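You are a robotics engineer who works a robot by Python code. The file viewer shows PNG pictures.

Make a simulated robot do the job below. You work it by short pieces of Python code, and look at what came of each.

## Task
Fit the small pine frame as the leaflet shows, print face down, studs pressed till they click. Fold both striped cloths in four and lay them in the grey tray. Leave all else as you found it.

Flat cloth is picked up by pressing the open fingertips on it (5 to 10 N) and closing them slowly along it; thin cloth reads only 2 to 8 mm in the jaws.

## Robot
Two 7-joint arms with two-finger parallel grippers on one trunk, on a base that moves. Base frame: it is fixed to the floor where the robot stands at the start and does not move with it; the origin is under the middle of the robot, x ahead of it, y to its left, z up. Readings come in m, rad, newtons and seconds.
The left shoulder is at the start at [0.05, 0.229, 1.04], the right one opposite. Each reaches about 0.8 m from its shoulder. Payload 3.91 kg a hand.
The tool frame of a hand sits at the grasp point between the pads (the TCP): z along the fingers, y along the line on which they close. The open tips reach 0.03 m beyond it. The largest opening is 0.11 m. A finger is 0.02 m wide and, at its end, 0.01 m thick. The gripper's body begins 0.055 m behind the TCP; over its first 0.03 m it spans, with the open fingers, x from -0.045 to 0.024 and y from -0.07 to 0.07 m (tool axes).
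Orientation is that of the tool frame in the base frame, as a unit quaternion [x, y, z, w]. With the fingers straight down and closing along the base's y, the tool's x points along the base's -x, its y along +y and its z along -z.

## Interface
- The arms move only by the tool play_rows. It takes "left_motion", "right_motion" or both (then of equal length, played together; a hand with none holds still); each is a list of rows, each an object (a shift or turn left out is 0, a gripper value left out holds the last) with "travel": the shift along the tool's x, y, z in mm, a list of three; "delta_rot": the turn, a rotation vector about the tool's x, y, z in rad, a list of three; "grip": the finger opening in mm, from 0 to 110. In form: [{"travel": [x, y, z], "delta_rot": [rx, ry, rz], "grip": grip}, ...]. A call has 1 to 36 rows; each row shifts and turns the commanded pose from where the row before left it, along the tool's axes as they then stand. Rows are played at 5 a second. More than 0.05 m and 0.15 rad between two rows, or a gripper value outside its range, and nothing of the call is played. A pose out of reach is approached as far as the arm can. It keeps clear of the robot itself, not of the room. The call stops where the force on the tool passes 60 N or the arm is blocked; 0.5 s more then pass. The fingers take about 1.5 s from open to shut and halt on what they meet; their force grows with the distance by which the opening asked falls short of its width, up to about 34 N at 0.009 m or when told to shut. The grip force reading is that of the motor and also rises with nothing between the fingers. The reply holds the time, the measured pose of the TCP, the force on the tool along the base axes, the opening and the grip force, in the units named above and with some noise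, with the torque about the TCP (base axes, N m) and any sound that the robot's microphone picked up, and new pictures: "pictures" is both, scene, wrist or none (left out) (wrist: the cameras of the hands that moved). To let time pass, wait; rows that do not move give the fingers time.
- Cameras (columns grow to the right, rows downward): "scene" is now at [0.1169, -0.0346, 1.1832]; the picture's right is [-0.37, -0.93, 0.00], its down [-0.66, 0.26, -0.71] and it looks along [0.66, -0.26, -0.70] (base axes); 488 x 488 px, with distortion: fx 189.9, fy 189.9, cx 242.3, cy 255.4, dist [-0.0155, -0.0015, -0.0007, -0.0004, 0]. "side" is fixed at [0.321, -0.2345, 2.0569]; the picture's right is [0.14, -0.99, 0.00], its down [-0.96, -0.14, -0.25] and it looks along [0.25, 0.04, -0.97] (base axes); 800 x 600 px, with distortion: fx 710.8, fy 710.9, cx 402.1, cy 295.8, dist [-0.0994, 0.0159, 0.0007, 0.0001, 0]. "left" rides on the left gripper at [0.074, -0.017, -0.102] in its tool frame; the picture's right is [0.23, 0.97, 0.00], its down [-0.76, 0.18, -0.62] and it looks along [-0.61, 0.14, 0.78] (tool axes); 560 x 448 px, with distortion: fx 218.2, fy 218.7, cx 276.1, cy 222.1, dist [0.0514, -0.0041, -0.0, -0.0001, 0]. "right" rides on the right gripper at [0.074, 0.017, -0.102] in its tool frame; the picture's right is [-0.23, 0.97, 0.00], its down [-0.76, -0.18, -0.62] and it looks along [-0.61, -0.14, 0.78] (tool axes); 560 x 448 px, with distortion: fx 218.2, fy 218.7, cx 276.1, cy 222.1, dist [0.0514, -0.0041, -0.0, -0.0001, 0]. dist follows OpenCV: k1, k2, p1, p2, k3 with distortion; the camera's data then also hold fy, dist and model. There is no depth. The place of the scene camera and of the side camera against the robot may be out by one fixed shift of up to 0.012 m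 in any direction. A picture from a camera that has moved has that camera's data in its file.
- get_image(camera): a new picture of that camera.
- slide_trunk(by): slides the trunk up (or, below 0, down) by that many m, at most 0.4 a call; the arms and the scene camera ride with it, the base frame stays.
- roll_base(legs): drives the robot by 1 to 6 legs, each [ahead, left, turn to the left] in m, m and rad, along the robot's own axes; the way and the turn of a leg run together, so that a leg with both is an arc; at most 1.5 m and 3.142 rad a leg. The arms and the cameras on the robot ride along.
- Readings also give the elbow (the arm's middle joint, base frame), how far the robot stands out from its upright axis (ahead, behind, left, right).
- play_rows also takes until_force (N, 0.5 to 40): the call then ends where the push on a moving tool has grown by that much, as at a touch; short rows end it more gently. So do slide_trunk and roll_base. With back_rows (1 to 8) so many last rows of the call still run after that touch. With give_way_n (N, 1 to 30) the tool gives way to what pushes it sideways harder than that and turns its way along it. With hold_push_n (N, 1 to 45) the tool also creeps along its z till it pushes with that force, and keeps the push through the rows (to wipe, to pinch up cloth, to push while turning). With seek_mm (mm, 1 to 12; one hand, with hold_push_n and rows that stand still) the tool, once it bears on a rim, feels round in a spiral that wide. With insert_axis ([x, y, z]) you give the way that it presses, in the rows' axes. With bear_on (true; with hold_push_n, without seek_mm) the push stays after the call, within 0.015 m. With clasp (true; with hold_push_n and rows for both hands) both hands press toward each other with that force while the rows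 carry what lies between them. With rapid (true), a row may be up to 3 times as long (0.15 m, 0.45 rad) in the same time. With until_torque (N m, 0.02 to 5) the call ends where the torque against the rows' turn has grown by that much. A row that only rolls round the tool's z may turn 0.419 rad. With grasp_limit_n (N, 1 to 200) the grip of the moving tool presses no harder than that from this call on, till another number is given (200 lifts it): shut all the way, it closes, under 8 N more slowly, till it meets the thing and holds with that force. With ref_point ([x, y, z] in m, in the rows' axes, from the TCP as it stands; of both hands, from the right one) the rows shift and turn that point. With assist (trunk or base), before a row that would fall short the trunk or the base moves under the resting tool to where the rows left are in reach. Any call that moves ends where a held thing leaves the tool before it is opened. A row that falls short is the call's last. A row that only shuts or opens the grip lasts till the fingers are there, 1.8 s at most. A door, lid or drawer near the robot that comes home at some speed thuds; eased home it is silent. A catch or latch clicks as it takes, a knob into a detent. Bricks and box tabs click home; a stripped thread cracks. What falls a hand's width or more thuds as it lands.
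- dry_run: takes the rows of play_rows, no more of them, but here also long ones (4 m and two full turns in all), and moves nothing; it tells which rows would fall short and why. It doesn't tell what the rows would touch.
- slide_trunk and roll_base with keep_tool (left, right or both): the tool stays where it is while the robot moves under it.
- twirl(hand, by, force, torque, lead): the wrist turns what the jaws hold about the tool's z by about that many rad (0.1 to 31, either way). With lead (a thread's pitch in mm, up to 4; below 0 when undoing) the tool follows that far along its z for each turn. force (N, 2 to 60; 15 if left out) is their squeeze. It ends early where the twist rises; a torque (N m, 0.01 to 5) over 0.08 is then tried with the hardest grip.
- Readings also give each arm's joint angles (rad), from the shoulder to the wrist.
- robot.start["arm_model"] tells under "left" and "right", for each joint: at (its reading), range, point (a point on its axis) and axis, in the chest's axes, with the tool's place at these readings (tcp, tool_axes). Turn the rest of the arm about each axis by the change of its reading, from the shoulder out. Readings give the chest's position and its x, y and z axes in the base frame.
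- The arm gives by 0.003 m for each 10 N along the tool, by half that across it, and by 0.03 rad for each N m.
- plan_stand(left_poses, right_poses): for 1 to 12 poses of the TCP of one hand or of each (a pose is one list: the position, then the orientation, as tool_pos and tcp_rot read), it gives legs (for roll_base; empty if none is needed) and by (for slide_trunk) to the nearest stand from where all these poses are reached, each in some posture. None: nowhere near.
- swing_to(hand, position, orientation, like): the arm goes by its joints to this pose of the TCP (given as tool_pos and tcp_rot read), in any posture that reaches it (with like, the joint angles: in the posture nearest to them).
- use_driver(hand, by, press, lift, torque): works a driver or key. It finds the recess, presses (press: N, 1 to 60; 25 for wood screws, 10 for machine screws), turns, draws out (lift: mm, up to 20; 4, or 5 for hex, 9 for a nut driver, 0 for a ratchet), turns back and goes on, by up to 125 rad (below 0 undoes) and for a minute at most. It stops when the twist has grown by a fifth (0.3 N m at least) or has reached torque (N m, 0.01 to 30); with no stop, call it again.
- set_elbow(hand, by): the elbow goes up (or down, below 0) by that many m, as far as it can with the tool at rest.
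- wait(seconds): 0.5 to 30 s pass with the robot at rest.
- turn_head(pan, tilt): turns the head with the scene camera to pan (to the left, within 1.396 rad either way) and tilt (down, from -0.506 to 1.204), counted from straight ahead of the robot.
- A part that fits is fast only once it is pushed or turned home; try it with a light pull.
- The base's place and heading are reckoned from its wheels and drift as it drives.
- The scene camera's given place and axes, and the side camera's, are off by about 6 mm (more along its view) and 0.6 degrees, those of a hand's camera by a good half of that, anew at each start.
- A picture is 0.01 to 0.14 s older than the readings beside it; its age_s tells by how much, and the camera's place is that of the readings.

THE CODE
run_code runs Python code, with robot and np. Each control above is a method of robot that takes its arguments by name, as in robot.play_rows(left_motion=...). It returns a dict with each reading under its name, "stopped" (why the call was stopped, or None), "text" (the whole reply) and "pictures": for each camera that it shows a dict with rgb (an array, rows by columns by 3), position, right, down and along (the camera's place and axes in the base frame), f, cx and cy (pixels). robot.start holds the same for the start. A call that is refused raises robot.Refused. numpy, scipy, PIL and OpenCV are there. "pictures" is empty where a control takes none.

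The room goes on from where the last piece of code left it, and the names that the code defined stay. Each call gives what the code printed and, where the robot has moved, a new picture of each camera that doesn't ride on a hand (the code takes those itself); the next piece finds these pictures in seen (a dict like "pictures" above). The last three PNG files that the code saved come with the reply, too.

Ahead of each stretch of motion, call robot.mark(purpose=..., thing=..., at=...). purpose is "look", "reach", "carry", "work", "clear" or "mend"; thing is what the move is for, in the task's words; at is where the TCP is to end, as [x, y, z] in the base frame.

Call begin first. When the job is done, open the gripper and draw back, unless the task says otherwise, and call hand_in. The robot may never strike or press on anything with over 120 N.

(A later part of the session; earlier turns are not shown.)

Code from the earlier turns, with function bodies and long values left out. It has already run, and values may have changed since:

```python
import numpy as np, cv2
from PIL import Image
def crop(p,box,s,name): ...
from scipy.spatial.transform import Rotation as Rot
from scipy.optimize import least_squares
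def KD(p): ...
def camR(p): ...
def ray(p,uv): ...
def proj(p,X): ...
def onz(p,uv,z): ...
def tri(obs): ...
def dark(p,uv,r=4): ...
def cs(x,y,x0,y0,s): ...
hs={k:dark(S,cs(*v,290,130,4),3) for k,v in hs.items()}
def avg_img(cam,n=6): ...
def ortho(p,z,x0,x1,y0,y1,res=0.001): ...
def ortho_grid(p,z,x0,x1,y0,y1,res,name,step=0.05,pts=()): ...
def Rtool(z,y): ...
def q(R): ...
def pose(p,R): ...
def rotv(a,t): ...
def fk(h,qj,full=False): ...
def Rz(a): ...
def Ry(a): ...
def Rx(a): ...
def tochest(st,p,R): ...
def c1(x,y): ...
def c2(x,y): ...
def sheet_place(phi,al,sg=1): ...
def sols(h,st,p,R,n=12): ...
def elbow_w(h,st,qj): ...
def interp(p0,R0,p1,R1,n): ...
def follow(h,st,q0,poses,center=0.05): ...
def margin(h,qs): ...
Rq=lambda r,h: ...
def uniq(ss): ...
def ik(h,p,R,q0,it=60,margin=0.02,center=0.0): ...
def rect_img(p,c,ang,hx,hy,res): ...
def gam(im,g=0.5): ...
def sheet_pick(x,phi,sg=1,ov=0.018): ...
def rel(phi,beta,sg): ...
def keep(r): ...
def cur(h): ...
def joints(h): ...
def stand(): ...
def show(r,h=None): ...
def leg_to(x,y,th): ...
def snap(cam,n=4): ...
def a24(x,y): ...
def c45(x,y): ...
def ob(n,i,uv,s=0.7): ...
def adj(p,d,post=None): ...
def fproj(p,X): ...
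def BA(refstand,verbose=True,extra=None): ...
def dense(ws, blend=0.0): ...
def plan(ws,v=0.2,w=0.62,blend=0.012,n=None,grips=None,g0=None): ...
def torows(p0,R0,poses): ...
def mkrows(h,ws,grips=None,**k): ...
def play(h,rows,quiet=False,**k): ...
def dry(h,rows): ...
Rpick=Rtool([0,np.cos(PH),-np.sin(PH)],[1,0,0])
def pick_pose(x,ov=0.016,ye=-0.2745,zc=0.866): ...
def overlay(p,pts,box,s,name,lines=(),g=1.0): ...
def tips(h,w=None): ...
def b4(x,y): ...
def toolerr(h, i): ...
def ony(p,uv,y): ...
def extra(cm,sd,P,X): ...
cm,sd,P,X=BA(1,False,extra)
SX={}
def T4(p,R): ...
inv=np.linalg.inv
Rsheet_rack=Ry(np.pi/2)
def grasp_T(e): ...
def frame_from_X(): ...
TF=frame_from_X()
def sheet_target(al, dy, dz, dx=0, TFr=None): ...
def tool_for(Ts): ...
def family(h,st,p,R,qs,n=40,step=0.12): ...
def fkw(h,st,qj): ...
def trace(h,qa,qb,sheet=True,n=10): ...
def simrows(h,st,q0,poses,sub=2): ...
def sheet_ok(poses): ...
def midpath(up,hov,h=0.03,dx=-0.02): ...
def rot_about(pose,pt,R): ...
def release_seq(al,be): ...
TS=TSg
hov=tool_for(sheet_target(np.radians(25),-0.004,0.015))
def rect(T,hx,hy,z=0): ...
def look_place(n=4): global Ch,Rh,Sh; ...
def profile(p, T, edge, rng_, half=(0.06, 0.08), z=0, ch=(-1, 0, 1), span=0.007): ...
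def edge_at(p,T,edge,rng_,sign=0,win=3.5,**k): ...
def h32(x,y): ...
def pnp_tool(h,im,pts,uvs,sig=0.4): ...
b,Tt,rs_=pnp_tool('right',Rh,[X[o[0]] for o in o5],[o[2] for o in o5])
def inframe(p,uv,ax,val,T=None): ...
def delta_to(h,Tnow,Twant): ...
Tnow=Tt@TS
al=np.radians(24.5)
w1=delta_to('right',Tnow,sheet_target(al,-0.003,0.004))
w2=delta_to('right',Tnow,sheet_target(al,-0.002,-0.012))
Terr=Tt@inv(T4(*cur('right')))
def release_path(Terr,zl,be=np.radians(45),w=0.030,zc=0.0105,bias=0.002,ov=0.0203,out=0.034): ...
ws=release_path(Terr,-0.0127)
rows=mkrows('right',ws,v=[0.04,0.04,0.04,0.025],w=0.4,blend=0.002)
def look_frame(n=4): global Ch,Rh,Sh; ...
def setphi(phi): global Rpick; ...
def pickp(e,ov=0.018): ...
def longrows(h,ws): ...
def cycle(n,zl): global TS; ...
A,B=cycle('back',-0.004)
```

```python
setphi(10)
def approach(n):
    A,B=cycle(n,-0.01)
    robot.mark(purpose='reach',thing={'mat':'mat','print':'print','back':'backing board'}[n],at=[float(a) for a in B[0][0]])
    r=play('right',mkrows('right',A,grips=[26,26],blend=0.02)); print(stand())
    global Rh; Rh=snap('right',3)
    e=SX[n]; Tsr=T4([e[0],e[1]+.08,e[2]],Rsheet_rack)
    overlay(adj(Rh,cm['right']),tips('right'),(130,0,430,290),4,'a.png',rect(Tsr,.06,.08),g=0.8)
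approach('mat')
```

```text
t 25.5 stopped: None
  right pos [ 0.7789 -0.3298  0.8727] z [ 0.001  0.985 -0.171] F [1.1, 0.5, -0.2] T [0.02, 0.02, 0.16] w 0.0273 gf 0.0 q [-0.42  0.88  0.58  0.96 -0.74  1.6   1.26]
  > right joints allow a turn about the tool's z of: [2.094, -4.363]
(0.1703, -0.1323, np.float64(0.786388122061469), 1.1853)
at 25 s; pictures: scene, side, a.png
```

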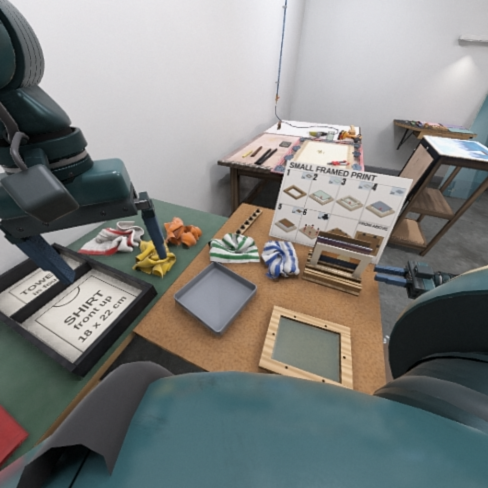

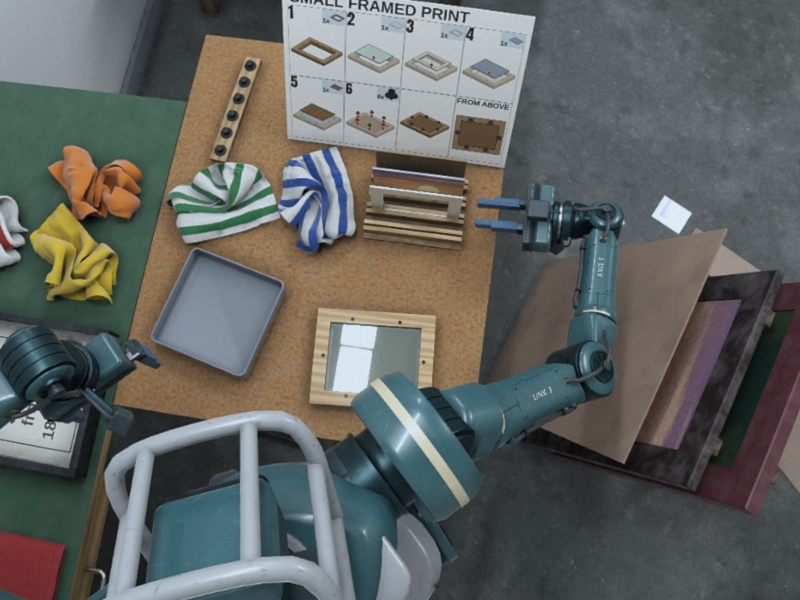

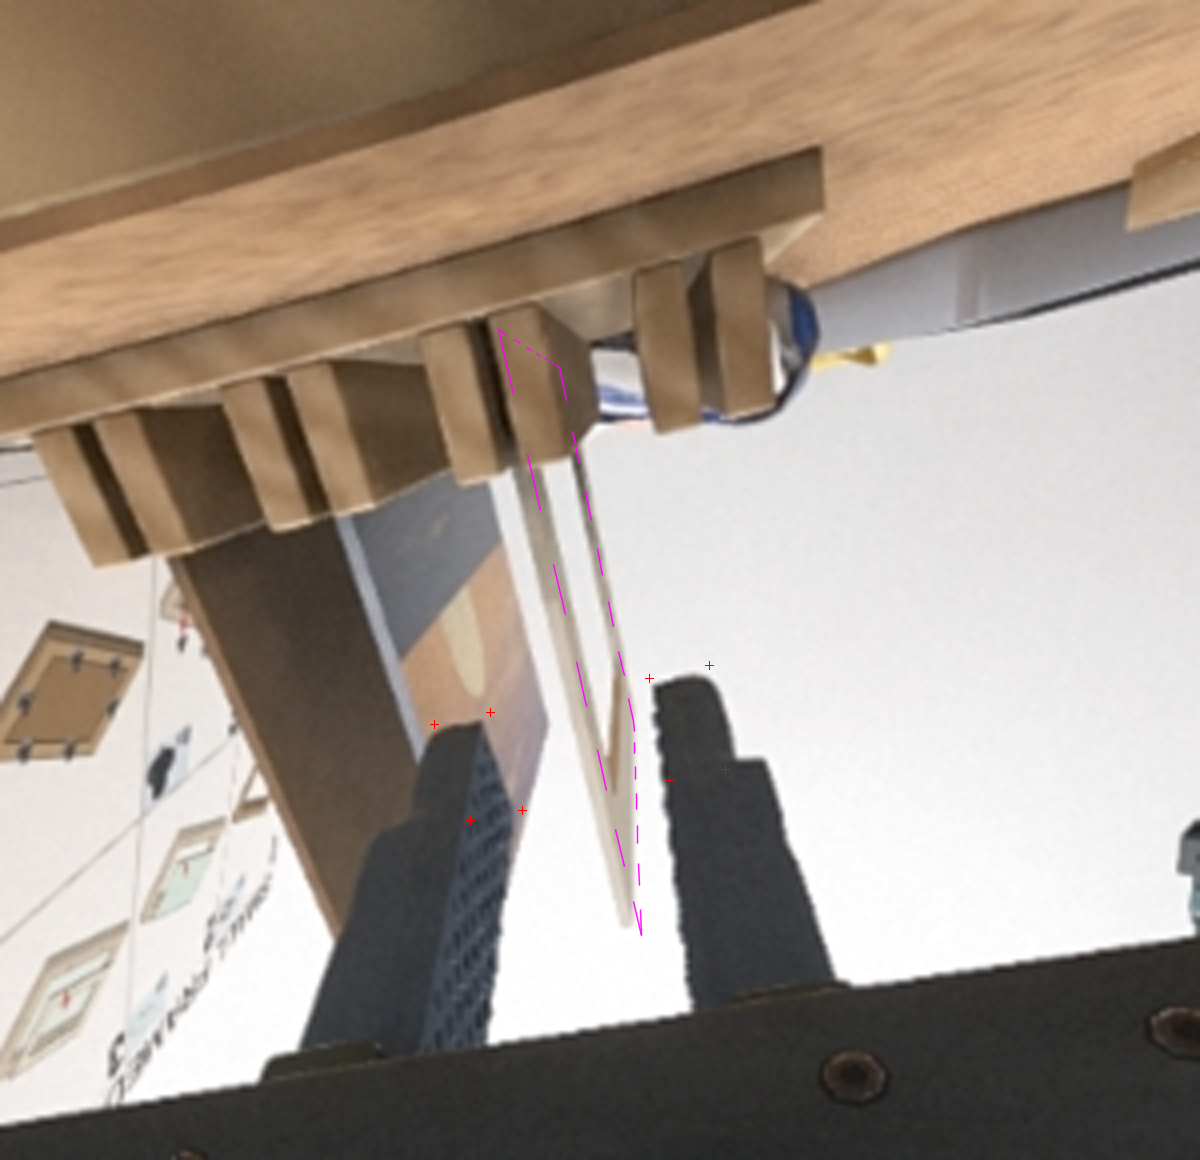

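```python
def r4(x,y): return cs(x,y,130,0,4)
def pick_and_hover(n,top,low,limit):
    global TS,hov
    p=adj(Rh,cm['right']); e=SX[n].copy()
    A=ony(p,r4(*top),e[1]);B=ony(p,r4(*low),e[1]); zc=A[2]-0.06; t=(zc-A[2])/(B[2]-A[2]); m=A+t*(B-A); print(A,B,m)
    e[0]=m[0]-0.0006; e[2]=(e[2]+zc)/2
    pk=pickp(e)
    r=play('right',mkrows('right',[(pk[0]-0.03*Rpick[:,2],Rpick),pk],v=0.08,blend=0.006),quiet=True)
    r=play('right',[{'grip':0}],grasp_limit_n=limit)
    assert 0.0008<r['right_grip_width']<0.005
    TS=grasp_T(e); p0,R0=cur('right'); up=(p0+[0,0,0.05],R0)
    hov=tool_for(sheet_target(np.radians(25),-0.004,0.012))
    robot.mark(purpose='carry',thing={'mat':'mat','print':'print','back':'backing board'}[n],at=[float(a) for a in hov[0]])
    r=play('right',mkrows('right',[up]+midpath(up,hov,0.035,-0.01),v=[0.09,0.2,0.15],blend=0.008)); print(stand(),r['right_elbow'],hov[0])
    look_place()
pick_and_hover('mat',(625,926),(521,468),18)
```

```text
[ 0.7824 -0.2728  0.9206] [ 0.781  -0.2728  0.8242] [ 0.7815 -0.2728  0.8606]
t 28.2 stopped: None
  right pos [ 0.7806 -0.2835  0.8646] z [-0.001  0.984 -0.177] F [0.6, 0.3, 0.2] T [-0.04, 0.05, 0.24] w 0.0022 gf 17.0 q [-0.38  0.84  0.52  1.07 -0.77  1.48  1.29]
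  > right joints allow a turn about the tool's z of: [2.094, -4.363]
t 32.3 stopped: None
  right pos [ 0.5095 -0.2363  0.902 ] z [ 0.114  0.901 -0.419] F [0.9, 0.0, -0.5] T [0.02, 0.05, 0.12] w 0.0021 gf 16.9 q [-0.92 -0.1   0.94  2.32 -1.37  1.4   0.02]
  > right joints allow a turn about the tool's z of: [2.967, -0.873]
(0.1701, -0.1321, np.float64(0.786388122061469), 1.186) [0.1871, -0.417, 0.9889] [ 0.5094 -0.2358  0.9015]
at 32 s; pictures: scene, side, a.png, b.png, c.png
```

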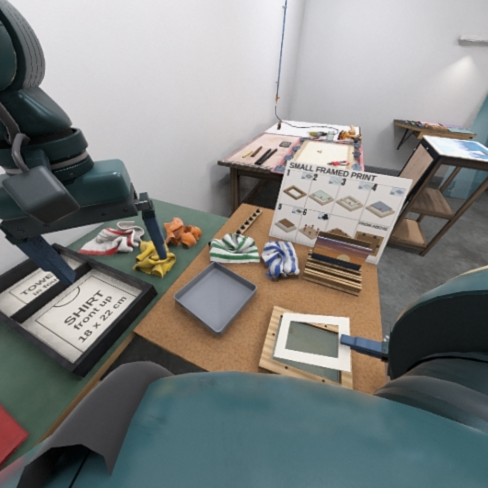

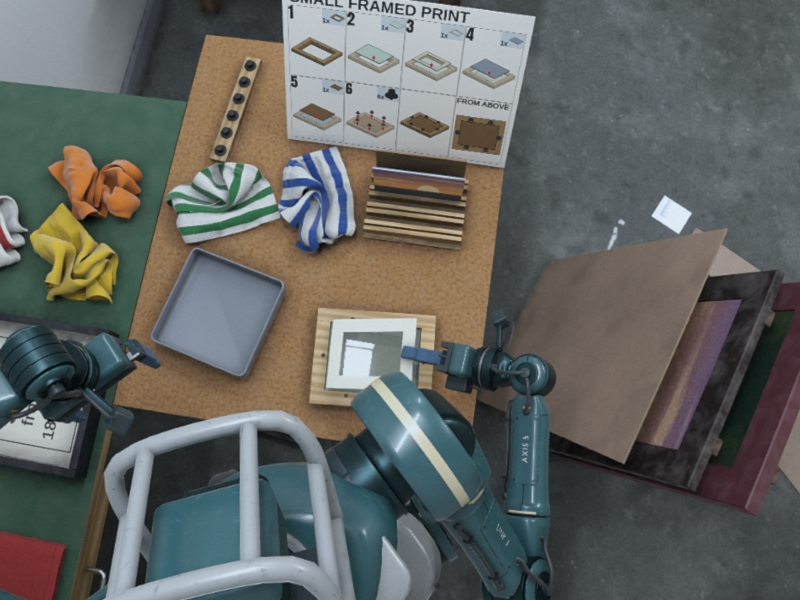

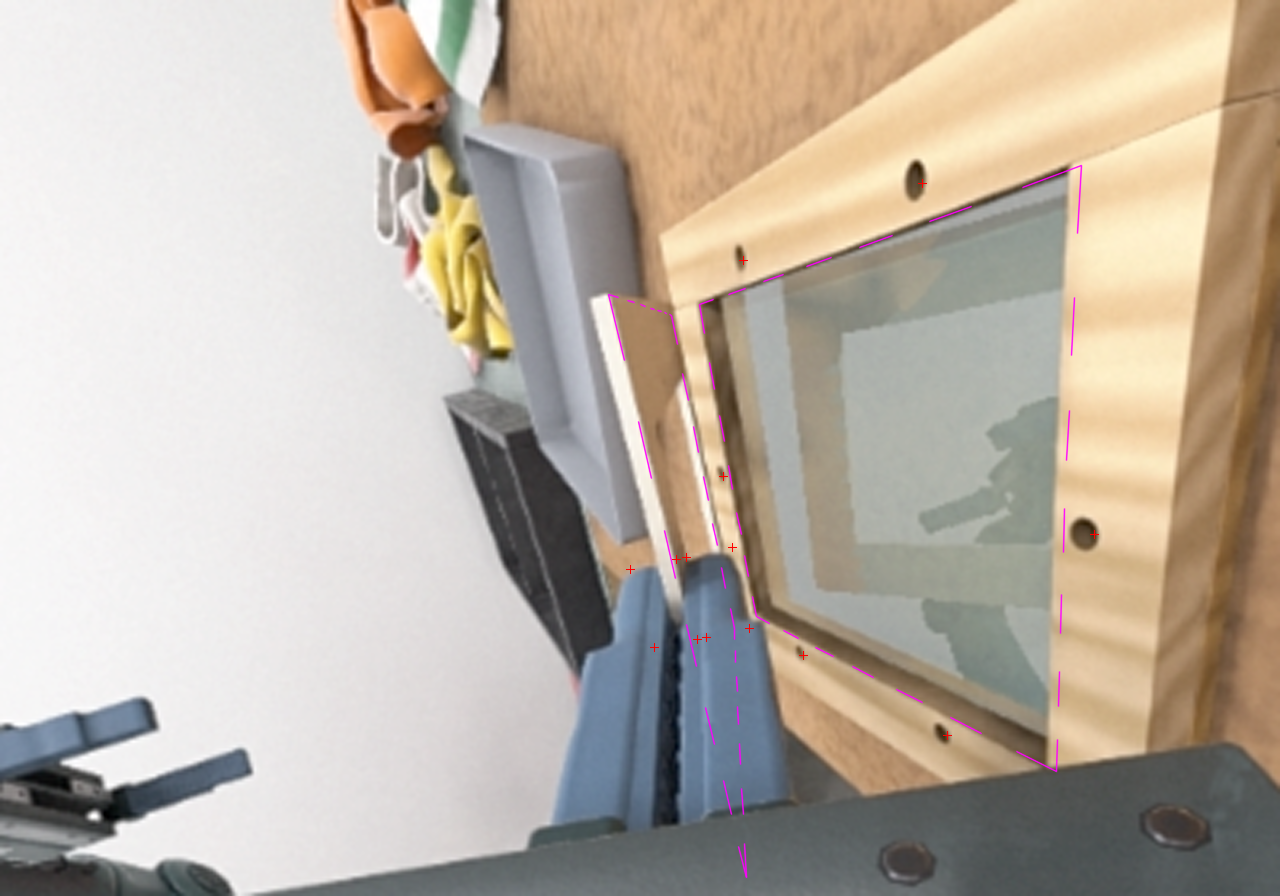

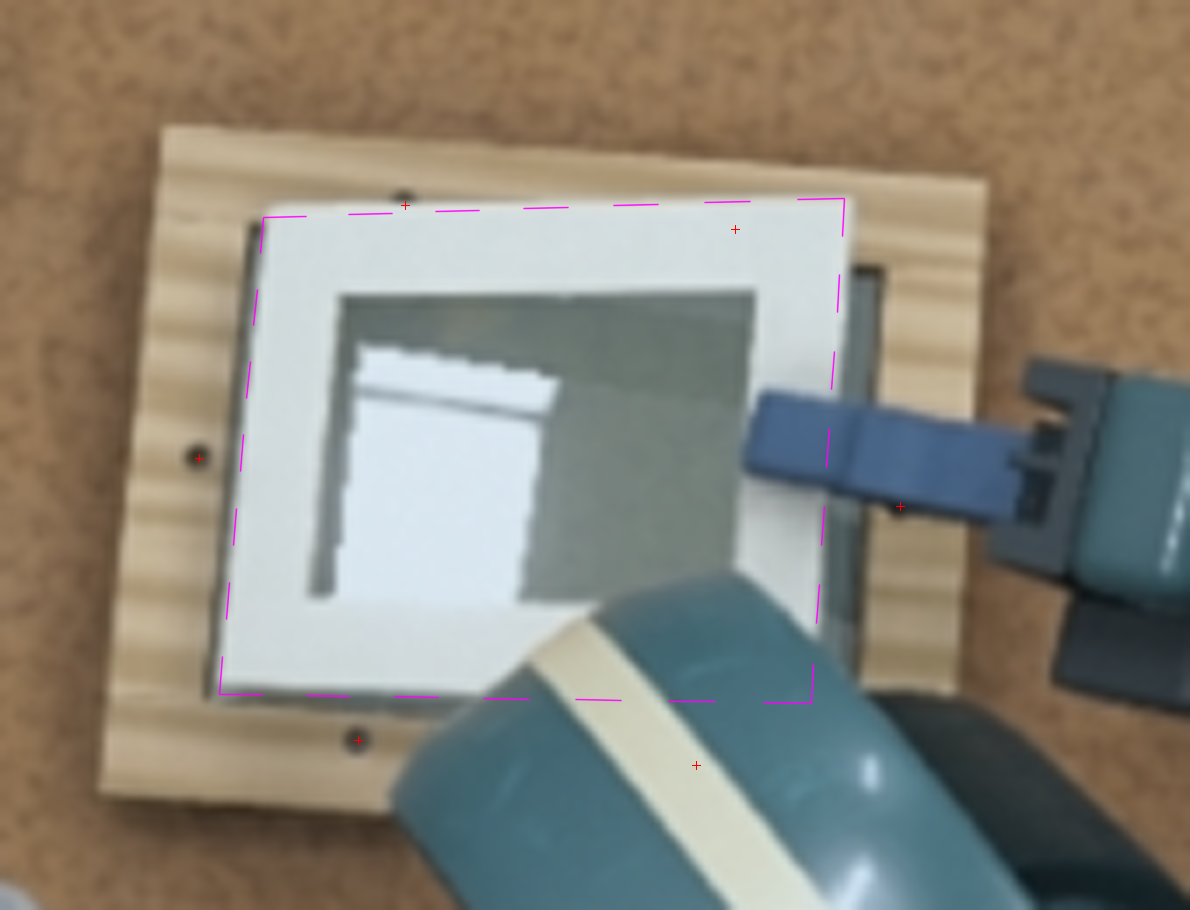

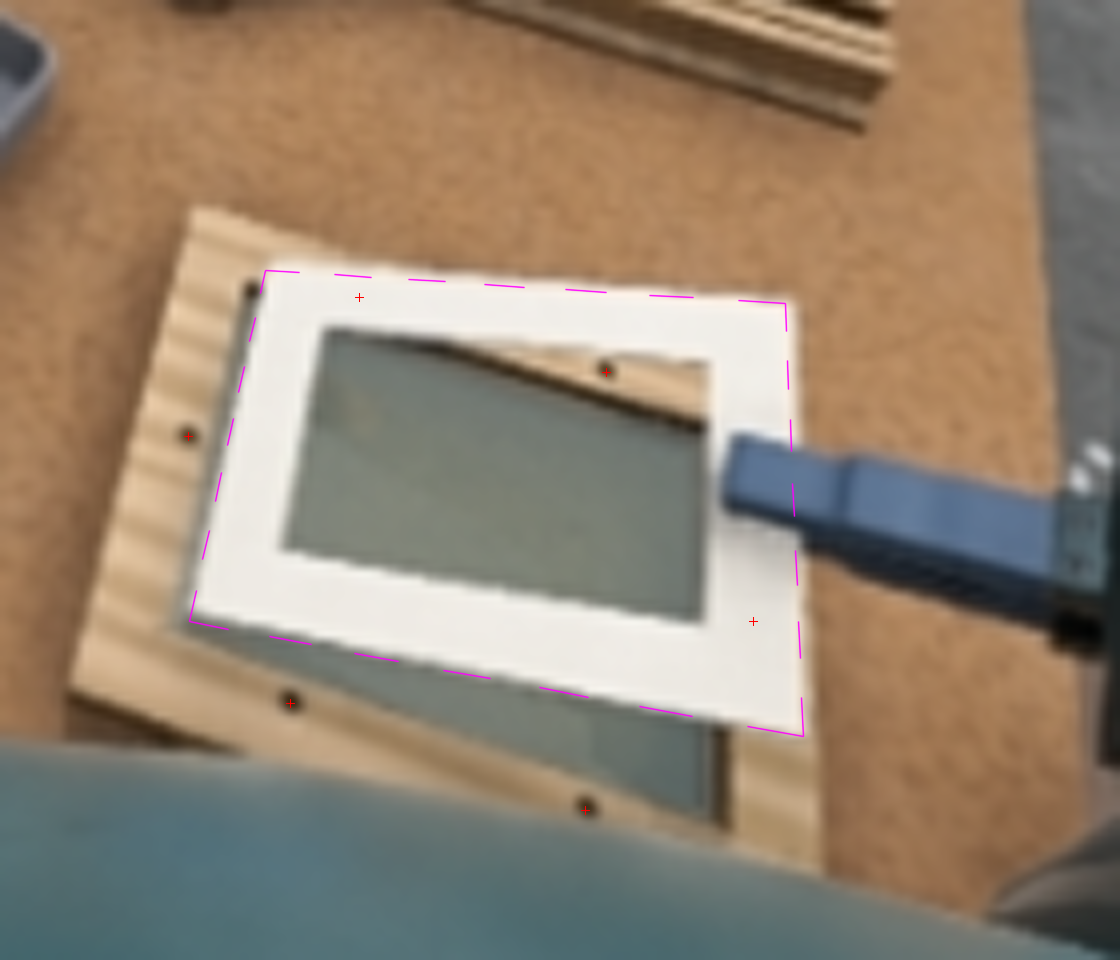

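```python
HL={k:(inv(TF)@np.r_[X['h'+k],1])[:3] for k in hs}
def holes_seen(p,keys,r):
    return {k:dark(p,fproj(p,(TF@np.r_[HL[k],1])[:3])[0],r) for k in keys}
def reg(p,keys,r):
    d=np.array([uv-fproj(p,(TF@np.r_[HL[k],1])[:3])[0] for k,uv in holes_seen(p,keys,r).items()]); print('reg',d.round(2).tolist())
    p=dict(p);m=d.mean(0);p['cx']+=m[0];p['cy']+=m[1];return p
EDG={'side':[('f',(0.055,0.072)),('f',(0.005,0.03)),('f',(-0.03,0)),('f',(-0.075,-0.05)),('n',(0.05,0.072)),('n',(0.018,0.045)),('r',(0.045,0.056)),('r',(0.02,0.035)),('r',(-0.04,-0.022)),('l',(0.02,0.05)),('l',(-0.05,-0.02))],
'scene':[('f',(0.058,0.075)),('f',(0.0,0.03)),('f',(-0.03,0)),('f',(-0.075,-0.04)),('n',(0.04,0.07)),('n',(0,0.03)),('n',(-0.05,-0.01)),('r',(0.04,0.056)),('r',(-0.055,-0.025)),('l',(0.02,0.05)),('l',(-0.05,-0.02))]}
def fit_sheet(ch,sign,Tt,skip=()):
    Ts=Tt@TS; cams={'side':reg(adj(Sh,cm['side']),['l','nl'],3),'scene':reg(adj(Ch,cm['scene']),['l','nl','nr'],2)}
    A=[];bb=[];lab=[]
    for ci,(c,p) in enumerate(cams.items()):
        o=(inv(Ts)@np.r_[p['position'],1])[:3]
        for e,r_ in EDG[c]:
            if (c,e) in skip: continue
            off,stg=edge_at(p,Ts,e,r_,sign,win=4.5,ch=ch); t=np.mean(r_)
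            pt={'f':[.06,t,0],'n':[-.06,t,0],'l':[t,.08,0],'r':[t,-.08,0]}[e]; nn=np.array({'f':[1,0,0],'n':[-1,0,0],'l':[0,1,0],'r':[0,-1,0]}[e],float)
            d=np.array(pt)-o; k=-(nn@d)/d[2]; g=nn+[0,0,k]
            A.append(np.r_[g,np.cross(pt,g),ci==0,ci==1]);bb.append(off/1000-0.0015*abs(k));lab.append((c,e,round(t,3),off,stg))
    A=np.array(A,float);bb=np.array(bb);sg=np.array([.003,.003,.001,.005,.005,.012,.001,.001])
    s=least_squares(lambda v:np.r_[v,(A@(v*sg)-bb)/0.00025],np.zeros(8),loss='soft_l1'); d=s.x*sg
    print([(l[0][:2],l[1],l[3],l[4],round(float(x)*.25,1)) for l,x in zip(lab,s.fun[8:])]); print('delta mm/mrad',(d*1000).round(2))
    return Ts@T4(d[:3],Rot.from_rotvec(d[3:6]).as_matrix())
def hand_fit(keys={'r':7,'nr':3,'nl':3,'fl':4,'fr':7}):
    a=adj(Rh,cm['right']); uv=holes_seen(a,['r'],9)['r']
    uvs={k:dark(a,dark(a,fproj(a,(TF@np.r_[HL[k],1])[:3])[0],r+1),r) for k,r in keys.items()}
    b,Tt,rs_=pnp_tool('right',Rh,[(TF@np.r_[HL[k],1])[:3] for k in uvs],list(uvs.values())); print('pnp res',rs_.round(2)); return Tt
Tt=hand_fit()
Tnow=fit_sheet((0,0.5,1),-1,Tt)
edgeT=T4([0,0.08,-0.0015],np.eye(3))
print('hand-based',(inv(TF)@Tt@TS@edgeT)[:3]);print('fitted',(inv(TF)@Tnow@edgeT)[:3])
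```

```text
pnp res [ 0.05 -0.18  0.81 -1.03 -1.64  1.83  0.62 -0.65 -0.17  0.38]
reg [[-0.13, -0.13], [-0.21, -0.28]]
reg [[0.09, -0.03], [0.14, -0.17], [0.14, -0.29]]
[('si', 'f', 4.3, 47.0, -0.7), ('si', 'f', 2.5, 49.0, 0.1), ('si', 'f', 1.8, 35.8, 0.1), ('si', 'f', 0.9, 42.1, -0.1), ('si', 'n', -2.7, 56.7, -0.2), ('si', 'n', -1.9, 52.9, -0.4), ('si', 'r', -0.2, 33.6, 0.3), ('si', 'r', 0.0, 52.3, -0.5), ('si', 'r', -2.4, 48.0, 0.4), ('si', 'l', 1.1, 49.7, 0.1), ('si', 'l', 2.7, 54.1, 0.3), ('sc', 'f', 4.4, 16.8, 0.4), ('sc', 'f', 4.1, 37.0, -0.3), ('sc', 'f', 3.4, 40.5, -0.1), ('sc', 'f', 2.3, 40.7, 0.2), ('sc', 'n', -2.8, 54.9, 0.3), ('sc', 'n', -1.7, 48.6, 0.1), ('sc', 'n', -0.7, 59.0, 0.0), ('sc', 'r', 0.7, 47.5, -0.2), ('sc', 'r', -1.7, 43.0, 0.0), ('sc', 'l', 1.5, 45.9, -0.5), ('sc', 'l', 2.8, 32.5, -0.0)]
delta mm/mrad [  1.5    0.86   1.44  -9.63   0.76 -24.57  -0.02   0.2 ]
hand-based [[ 0.9999 -0.0149  0.0076 -0.0021]
 [ 0.0105  0.9123  0.4094  0.0738]
 [-0.013  -0.4093  0.9123  0.0137]]
fitted [[ 0.9999  0.0096  0.0083  0.0014]
 [-0.0121  0.9083  0.4182  0.0749]
 [-0.0035 -0.4183  0.9083  0.0139]]
at 32 s; pictures: none, as the robot has not moved
```

```python
Tnow2=fit_sheet((0,0.5,1),-1,T4(*cur('right')))
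print((inv(TF)@Tnow2@edgeT)[:3])
assert np.linalg.norm(((Tnow2@edgeT)-(Tnow@edgeT))[:3,3])<0.0015
def lower(Tnow,zl,name):
    global Terr
    n0=(inv(TF)@Tnow)[:3,2]; al=np.arctan2(n0[1],n0[2])
    w1=delta_to('right',Tnow,sheet_target(al,-0.003,0.004)); w2=delta_to('right',Tnow,sheet_target(al,-0.0022,zl+0.0005))
    robot.mark(purpose='carry',thing=name,at=[float(a) for a in w2[0]])
    Terr=Tnow@inv(TS)@inv(T4(*cur('right')))
    r=play('right',mkrows('right',[w1,w2],v=0.025,blend=0.003),until_force=3)
    look_place(3)
    print((inv(TF)@Terr@T4(*cur('right'))@TS@edgeT)[:3])
lower(Tnow2,-0.0097,'mat')
Tn3=fit_sheet((0,0.5,1),-1,Terr@T4(*cur('right')),skip=[('scene','l'),('side','l')]);print((inv(TF)@Tn3@edgeT)[:3])
```

```text
reg [[-0.13, -0.13], [-0.21, -0.28]]
reg [[0.09, -0.03], [0.14, -0.17], [0.14, -0.29]]
[('si', 'f', 2.8, 46.7, -0.4), ('si', 'f', 1.5, 50.9, 0.2), ('si', 'f', 0.9, 35.7, 0.2), ('si', 'f', 0.5, 42.9, -0.1), ('si', 'n', -1.4, 56.7, -0.2), ('si', 'n', -0.9, 53.4, -0.2), ('si', 'r', 2.3, 33.2, 0.2), ('si', 'r', 2.7, 52.6, -0.7), ('si', 'r', 0.8, 47.6, 0.2), ('si', 'l', -0.2, 49.0, 0.1), ('si', 'l', 0.8, 53.6, 0.4), ('sc', 'f', 3.4, 16.9, 0.1), ('sc', 'f', 2.8, 37.2, -0.2), ('sc', 'f', 2.1, 40.7, 0.0), ('sc', 'f', 1.2, 41.6, 0.2), ('sc', 'n', -1.8, 53.5, 0.3), ('sc', 'n', -0.9, 49.9, 0.1), ('sc', 'n', -0.2, 59.0, 0.1), ('sc', 'r', 2.3, 47.7, -0.1), ('sc', 'r', 0.8, 42.9, -0.0), ('sc', 'l', 0.0, 46.6, -0.6), ('sc', 'l', 0.8, 32.5, -0.2)]
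delta mm/mrad [  0.72  -1.25   1.15   1.26   3.97 -16.13   0.08   0.13]
[[ 0.9999  0.0136  0.0039  0.0016]
 [-0.014   0.9061  0.4228  0.0748]
 [ 0.0023 -0.4228  0.9062  0.0139]]
t 34.2 stopped: stopped in row 7 (right hand): the force on the tool changed by as much as was asked; the commanded pose now lies on the row's line, as far along as the tool got
  right pos [ 0.5102 -0.233   0.8843] z [ 0.108  0.908 -0.406] F [0.8, 1.0, 1.0] T [0.25, -0.05, 0.08] w 0.0023 gf 16.9 q [-0.9  -0.1   0.9   2.26 -1.39  1.4  -0.03]
  > right joints allow a turn about the tool's z of: [3.142, -1.047]
  > stopped in row 7 (right hand): the force on the tool changed by as much as was asked; the commanded pose now lies on the row's line, as far along as the tool got
[[ 1.      0.0078 -0.0037  0.0017]
 [-0.0056  0.9119  0.4104  0.079 ]
 [ 0.0066 -0.4104  0.9119 -0.0017]]
reg [[-0.2, -0.12], [-0.63, -0.4]]
reg [[-0.08, -0.05], [0.03, -0.28], [-0.01, -0.23]]
[('si', 'f', 1.0, 35.3, 0.3), ('si', 'f', 1.0, 53.2, -0.1), ('si', 'f', 0.6, 42.7, -0.0), ('si', 'f', -0.1, 53.7, 0.2), ('si', 'n', 0.0, 60.4, -0.1), ('si', 'n', 0.0, 62.1, 0.0), ('si', 'r', 1.4, 39.8, 0.2), ('si', 'r', 1.7, 44.5, -0.1), ('si', 'r', 1.8, 50.4, -0.3), ('sc', 'f', 3.4, 23.3, -0.1), ('sc', 'f', 2.6, 30.0, -0.4), ('sc', 'f', 1.5, 42.1, 0.0), ('sc', 'f', 0.5, 38.2, 0.1), ('sc', 'n', -0.4, 60.6, 0.0), ('sc', 'n', 0.2, 48.9, -0.1), ('sc', 'n', 0.6, 57.0, 0.1), ('sc', 'r', 0.7, 60.1, -0.0), ('sc', 'r', 0.3, 43.4, 0.2)]
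delta mm/mrad [-0.1  -0.3   1.31 30.23 -4.28 -2.89  0.09  0.09]
[[ 0.9999  0.0105 -0.0082  0.0018]
 [-0.0066  0.9238  0.3827  0.0803]
 [ 0.0116 -0.3826  0.9238  0.0018]]
at 34 s; pictures: scene, side, a.png, b.png, c.png
```

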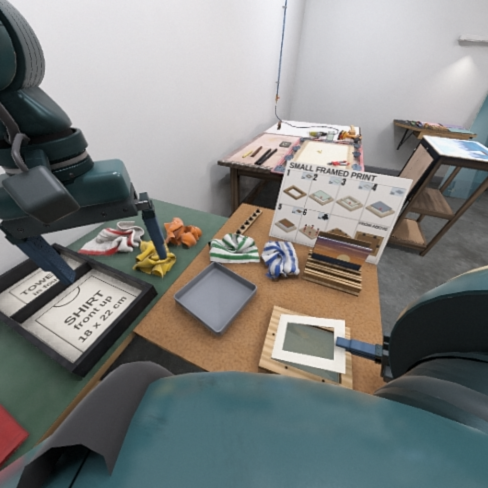

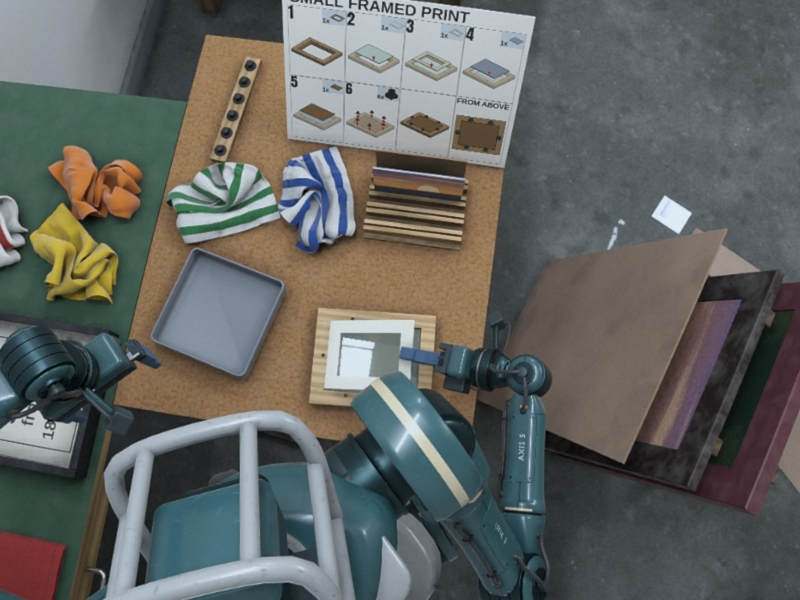

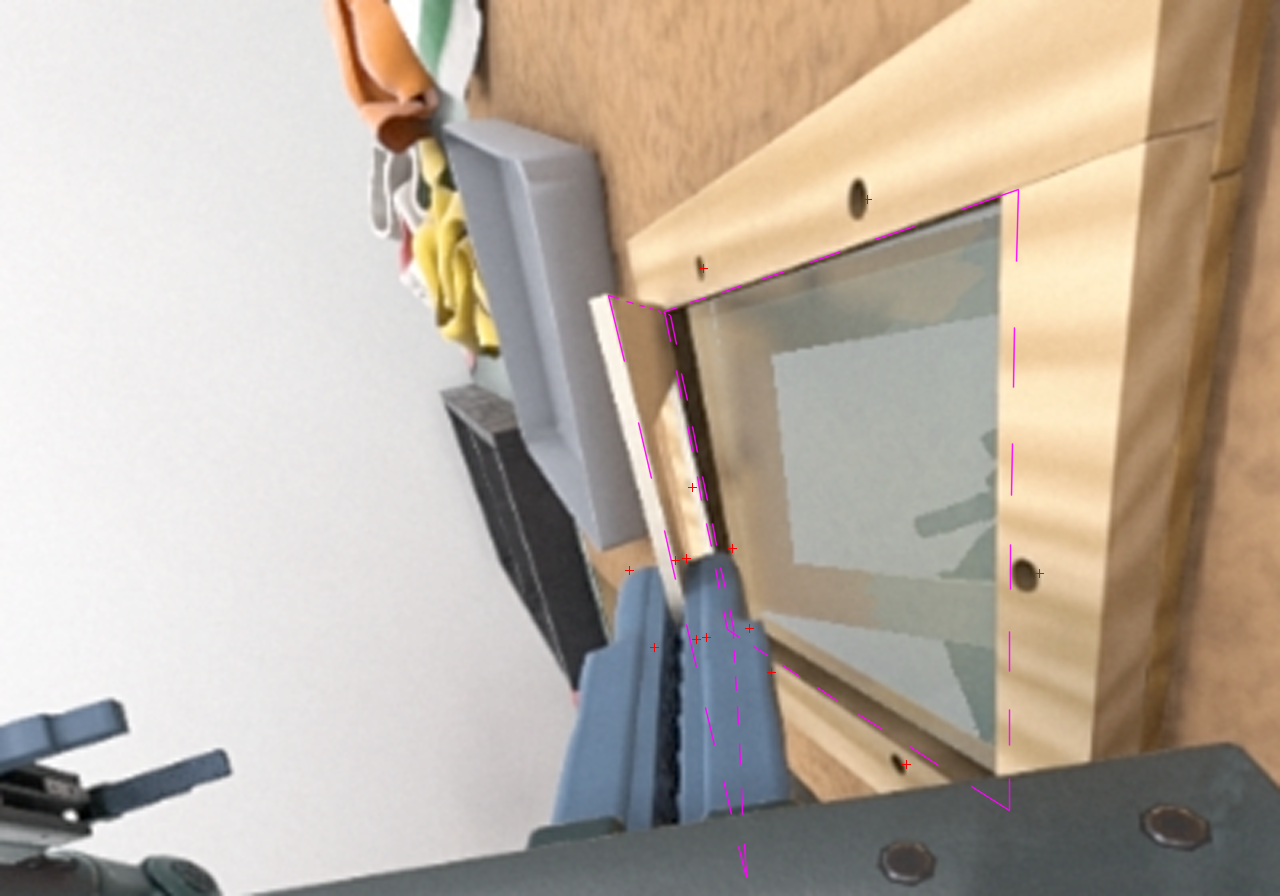

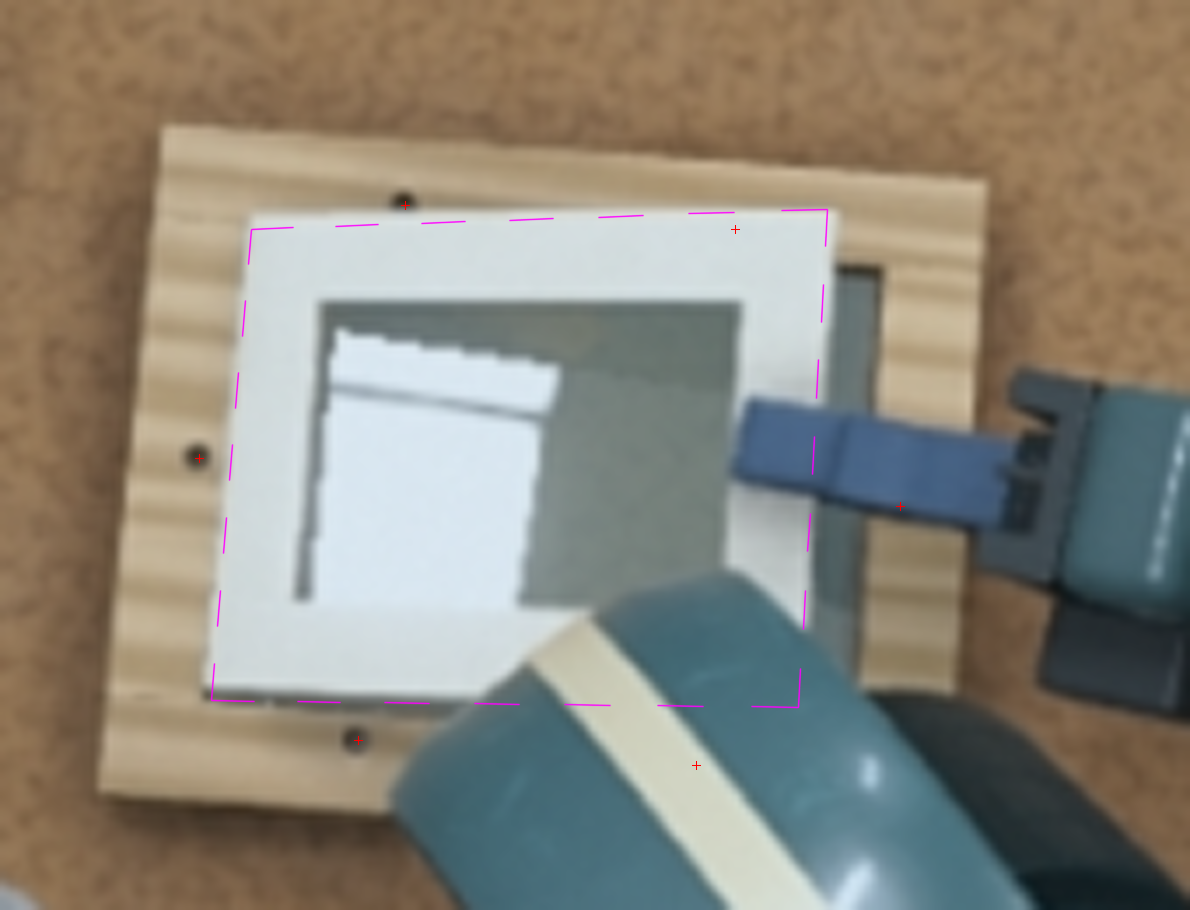

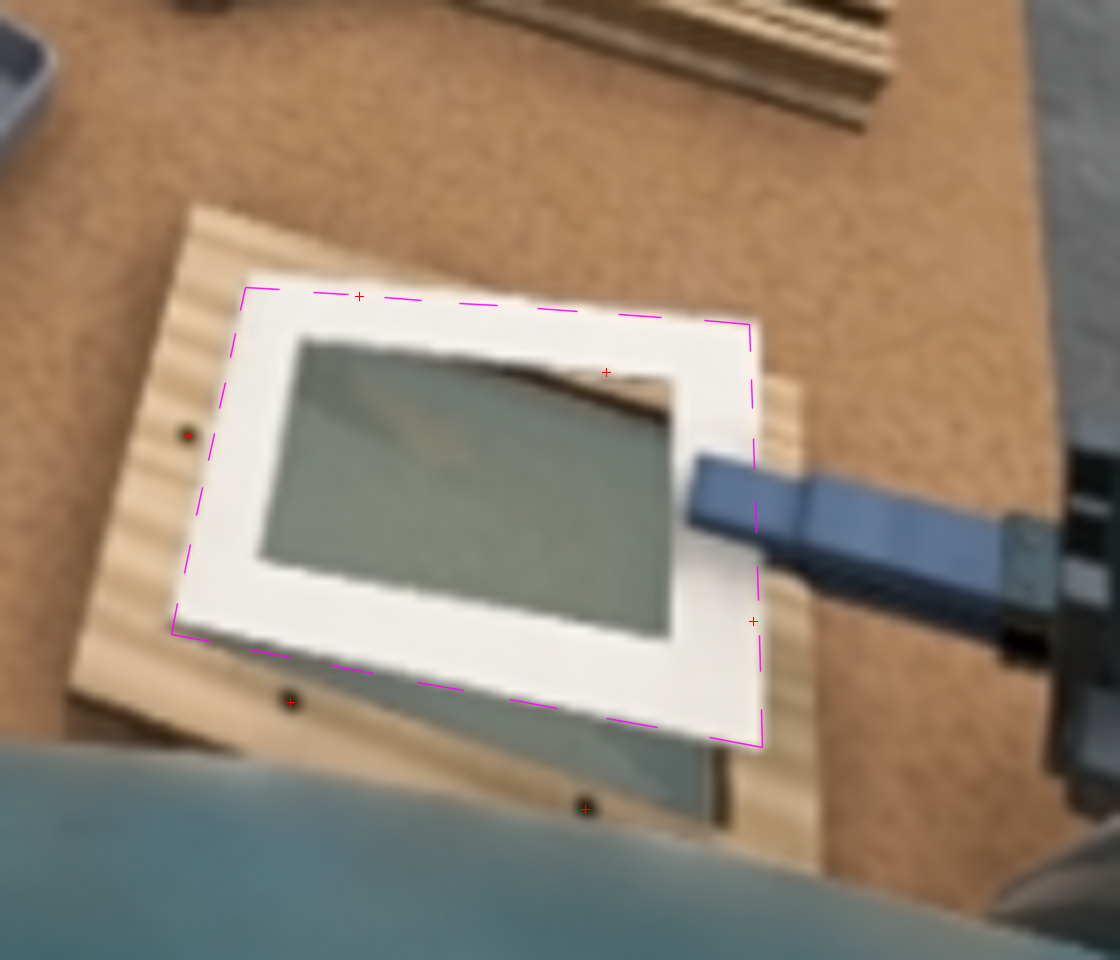

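```python
def shift(h,d,**k):
    p,R=cur(h); return play(h,mkrows(h,[(p+np.array(d),R)],**k),quiet=True)
robot.mark(purpose='mend',thing='mat',at=[float(a) for a in cur('right')[0]+[-0.002,-0.002,0.004]])
r=shift('right',TF[:3,:3]@[-0.0012,-0.0022,0.0045],v=0.03); show(r,'right')
def measure(ch,sign,skip=()):
    global Sh,Ch
    Sh=snap('side',4);Ch=snap('scene',4)
    T=fit_sheet(ch,sign,Terr@T4(*cur('right')),skip); print((inv(TF)@T@edgeT)[:3]); return T
print((inv(TF)@Terr@T4(*cur('right'))@TS@edgeT)[:3])
Tnow=measure((0,.5,1),-1)
```

```text
t 34.8 stopped: None
  right pos [ 0.5092 -0.2354  0.8887] z [ 0.105  0.904 -0.415] F [1.0, 0.4, -0.5] T [0.06, 0.03, 0.1] w 0.0021 gf 16.5 q [-0.91 -0.1   0.91  2.28 -1.38  1.4  -0.02]
  > right joints allow a turn about the tool's z of: [3.142, -1.047]
[[ 1.      0.0054  0.0014  0.    ]
 [-0.0055  0.908   0.419   0.076 ]
 [ 0.0009 -0.419   0.908   0.0012]]
reg [[-0.21, -0.12], [-0.64, -0.49]]
reg [[-0.05, -0.13], [-0.0, -0.33], [0.13, -0.26]]
[('si', 'f', 1.1, 34.3, -0.1), ('si', 'f', 0.4, 49.3, 0.3), ('si', 'f', -0.2, 40.1, 0.6), ('si', 'f', 0.2, 43.3, -0.1), ('si', 'n', -0.3, 67.8, -0.1), ('si', 'n', 0.1, 71.5, -0.3), ('si', 'r', 1.1, 38.4, -0.0), ('si', 'r', 1.4, 46.9, -0.3), ('si', 'r', 1.2, 45.5, -0.1), ('si', 'l', 1.3, 59.0, 0.2), ('si', 'l', 1.0, 57.3, 0.4), ('sc', 'f', 1.9, 24.3, -0.2), ('sc', 'f', 1.6, 30.7, -0.5), ('sc', 'f', 0.8, 41.0, -0.1), ('sc', 'f', 0.1, 38.0, 0.2), ('sc', 'n', 0.3, 59.0, -0.1), ('sc', 'n', 0.3, 47.9, 0.2), ('sc', 'n', 0.8, 57.3, 0.1), ('sc', 'r', -0.5, 49.2, 0.3), ('sc', 'r', -0.7, 43.2, 0.3), ('sc', 'l', 1.8, 41.7, -0.6), ('sc', 'l', 1.2, 30.2, -0.0)]
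delta mm/mrad [ 0.39  0.54 -1.06 13.66 -6.96 -3.19 -0.05 -0.  ]
[[ 0.9999  0.0085 -0.0056  0.0007]
 [-0.0055  0.9136  0.4066  0.0766]
 [ 0.0086 -0.4065  0.9136  0.001 ]]
at 35 s; pictures: scene, side
```

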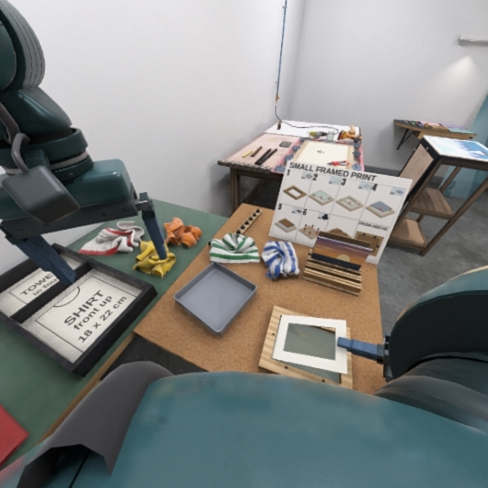

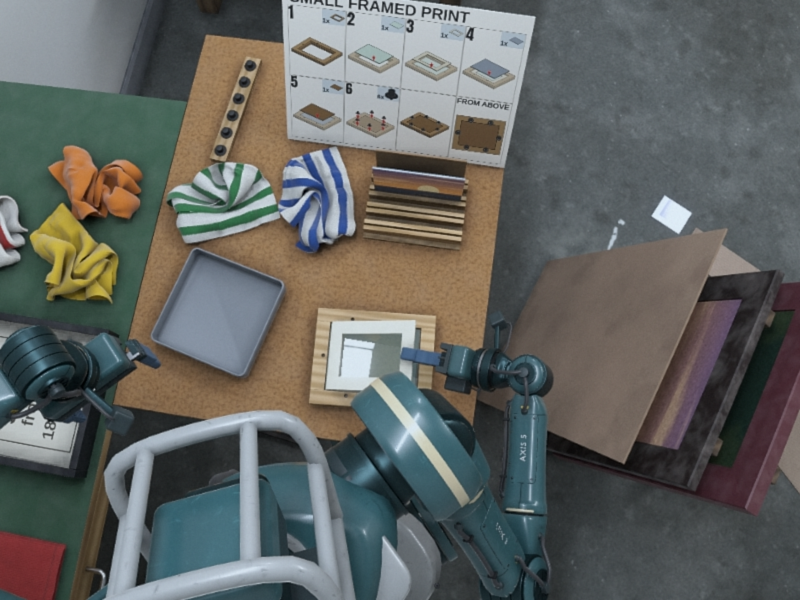

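```python
Terr=Tnow@inv(TS)@inv(T4(*cur('right')))
p0,R0_=cur('right'); F3=TF[:3,:3]
robot.mark(purpose='carry',thing='mat',at=[float(a) for a in p0+[0,0,-0.01]])
rows=torows(p0,R0_,[(p0+F3@d,R0_,None) for d in ([-0.001,0,0],[-0.001,0,-0.002],[-0.001,0.0003,-0.005],[-0.001,0.0006,-0.008],[-0.001,0.0008,-0.010])])
r=play('right',rows,until_force=3)
print((inv(TF)@Terr@T4(*cur('right'))@TS@edgeT)[:3])
look_place(3)
```

```text
t 36.1 stopped: None
  right pos [ 0.5077 -0.2356  0.8791] z [ 0.105  0.904 -0.414] F [1.0, 0.1, 1.0] T [0.13, 0.1, 0.08] w 0.0022 gf 16.2 q [-0.9  -0.11  0.89  2.26 -1.39  1.4  -0.05]
  > right joints allow a turn about the tool's z of: [3.142, -0.873]
[[ 1.      0.0079 -0.0031 -0.0008]
 [-0.006   0.9144  0.4047  0.0768]
 [ 0.006  -0.4047  0.9145 -0.0083]]
at 36 s; pictures: scene, side, a.png, b.png, c.png
```

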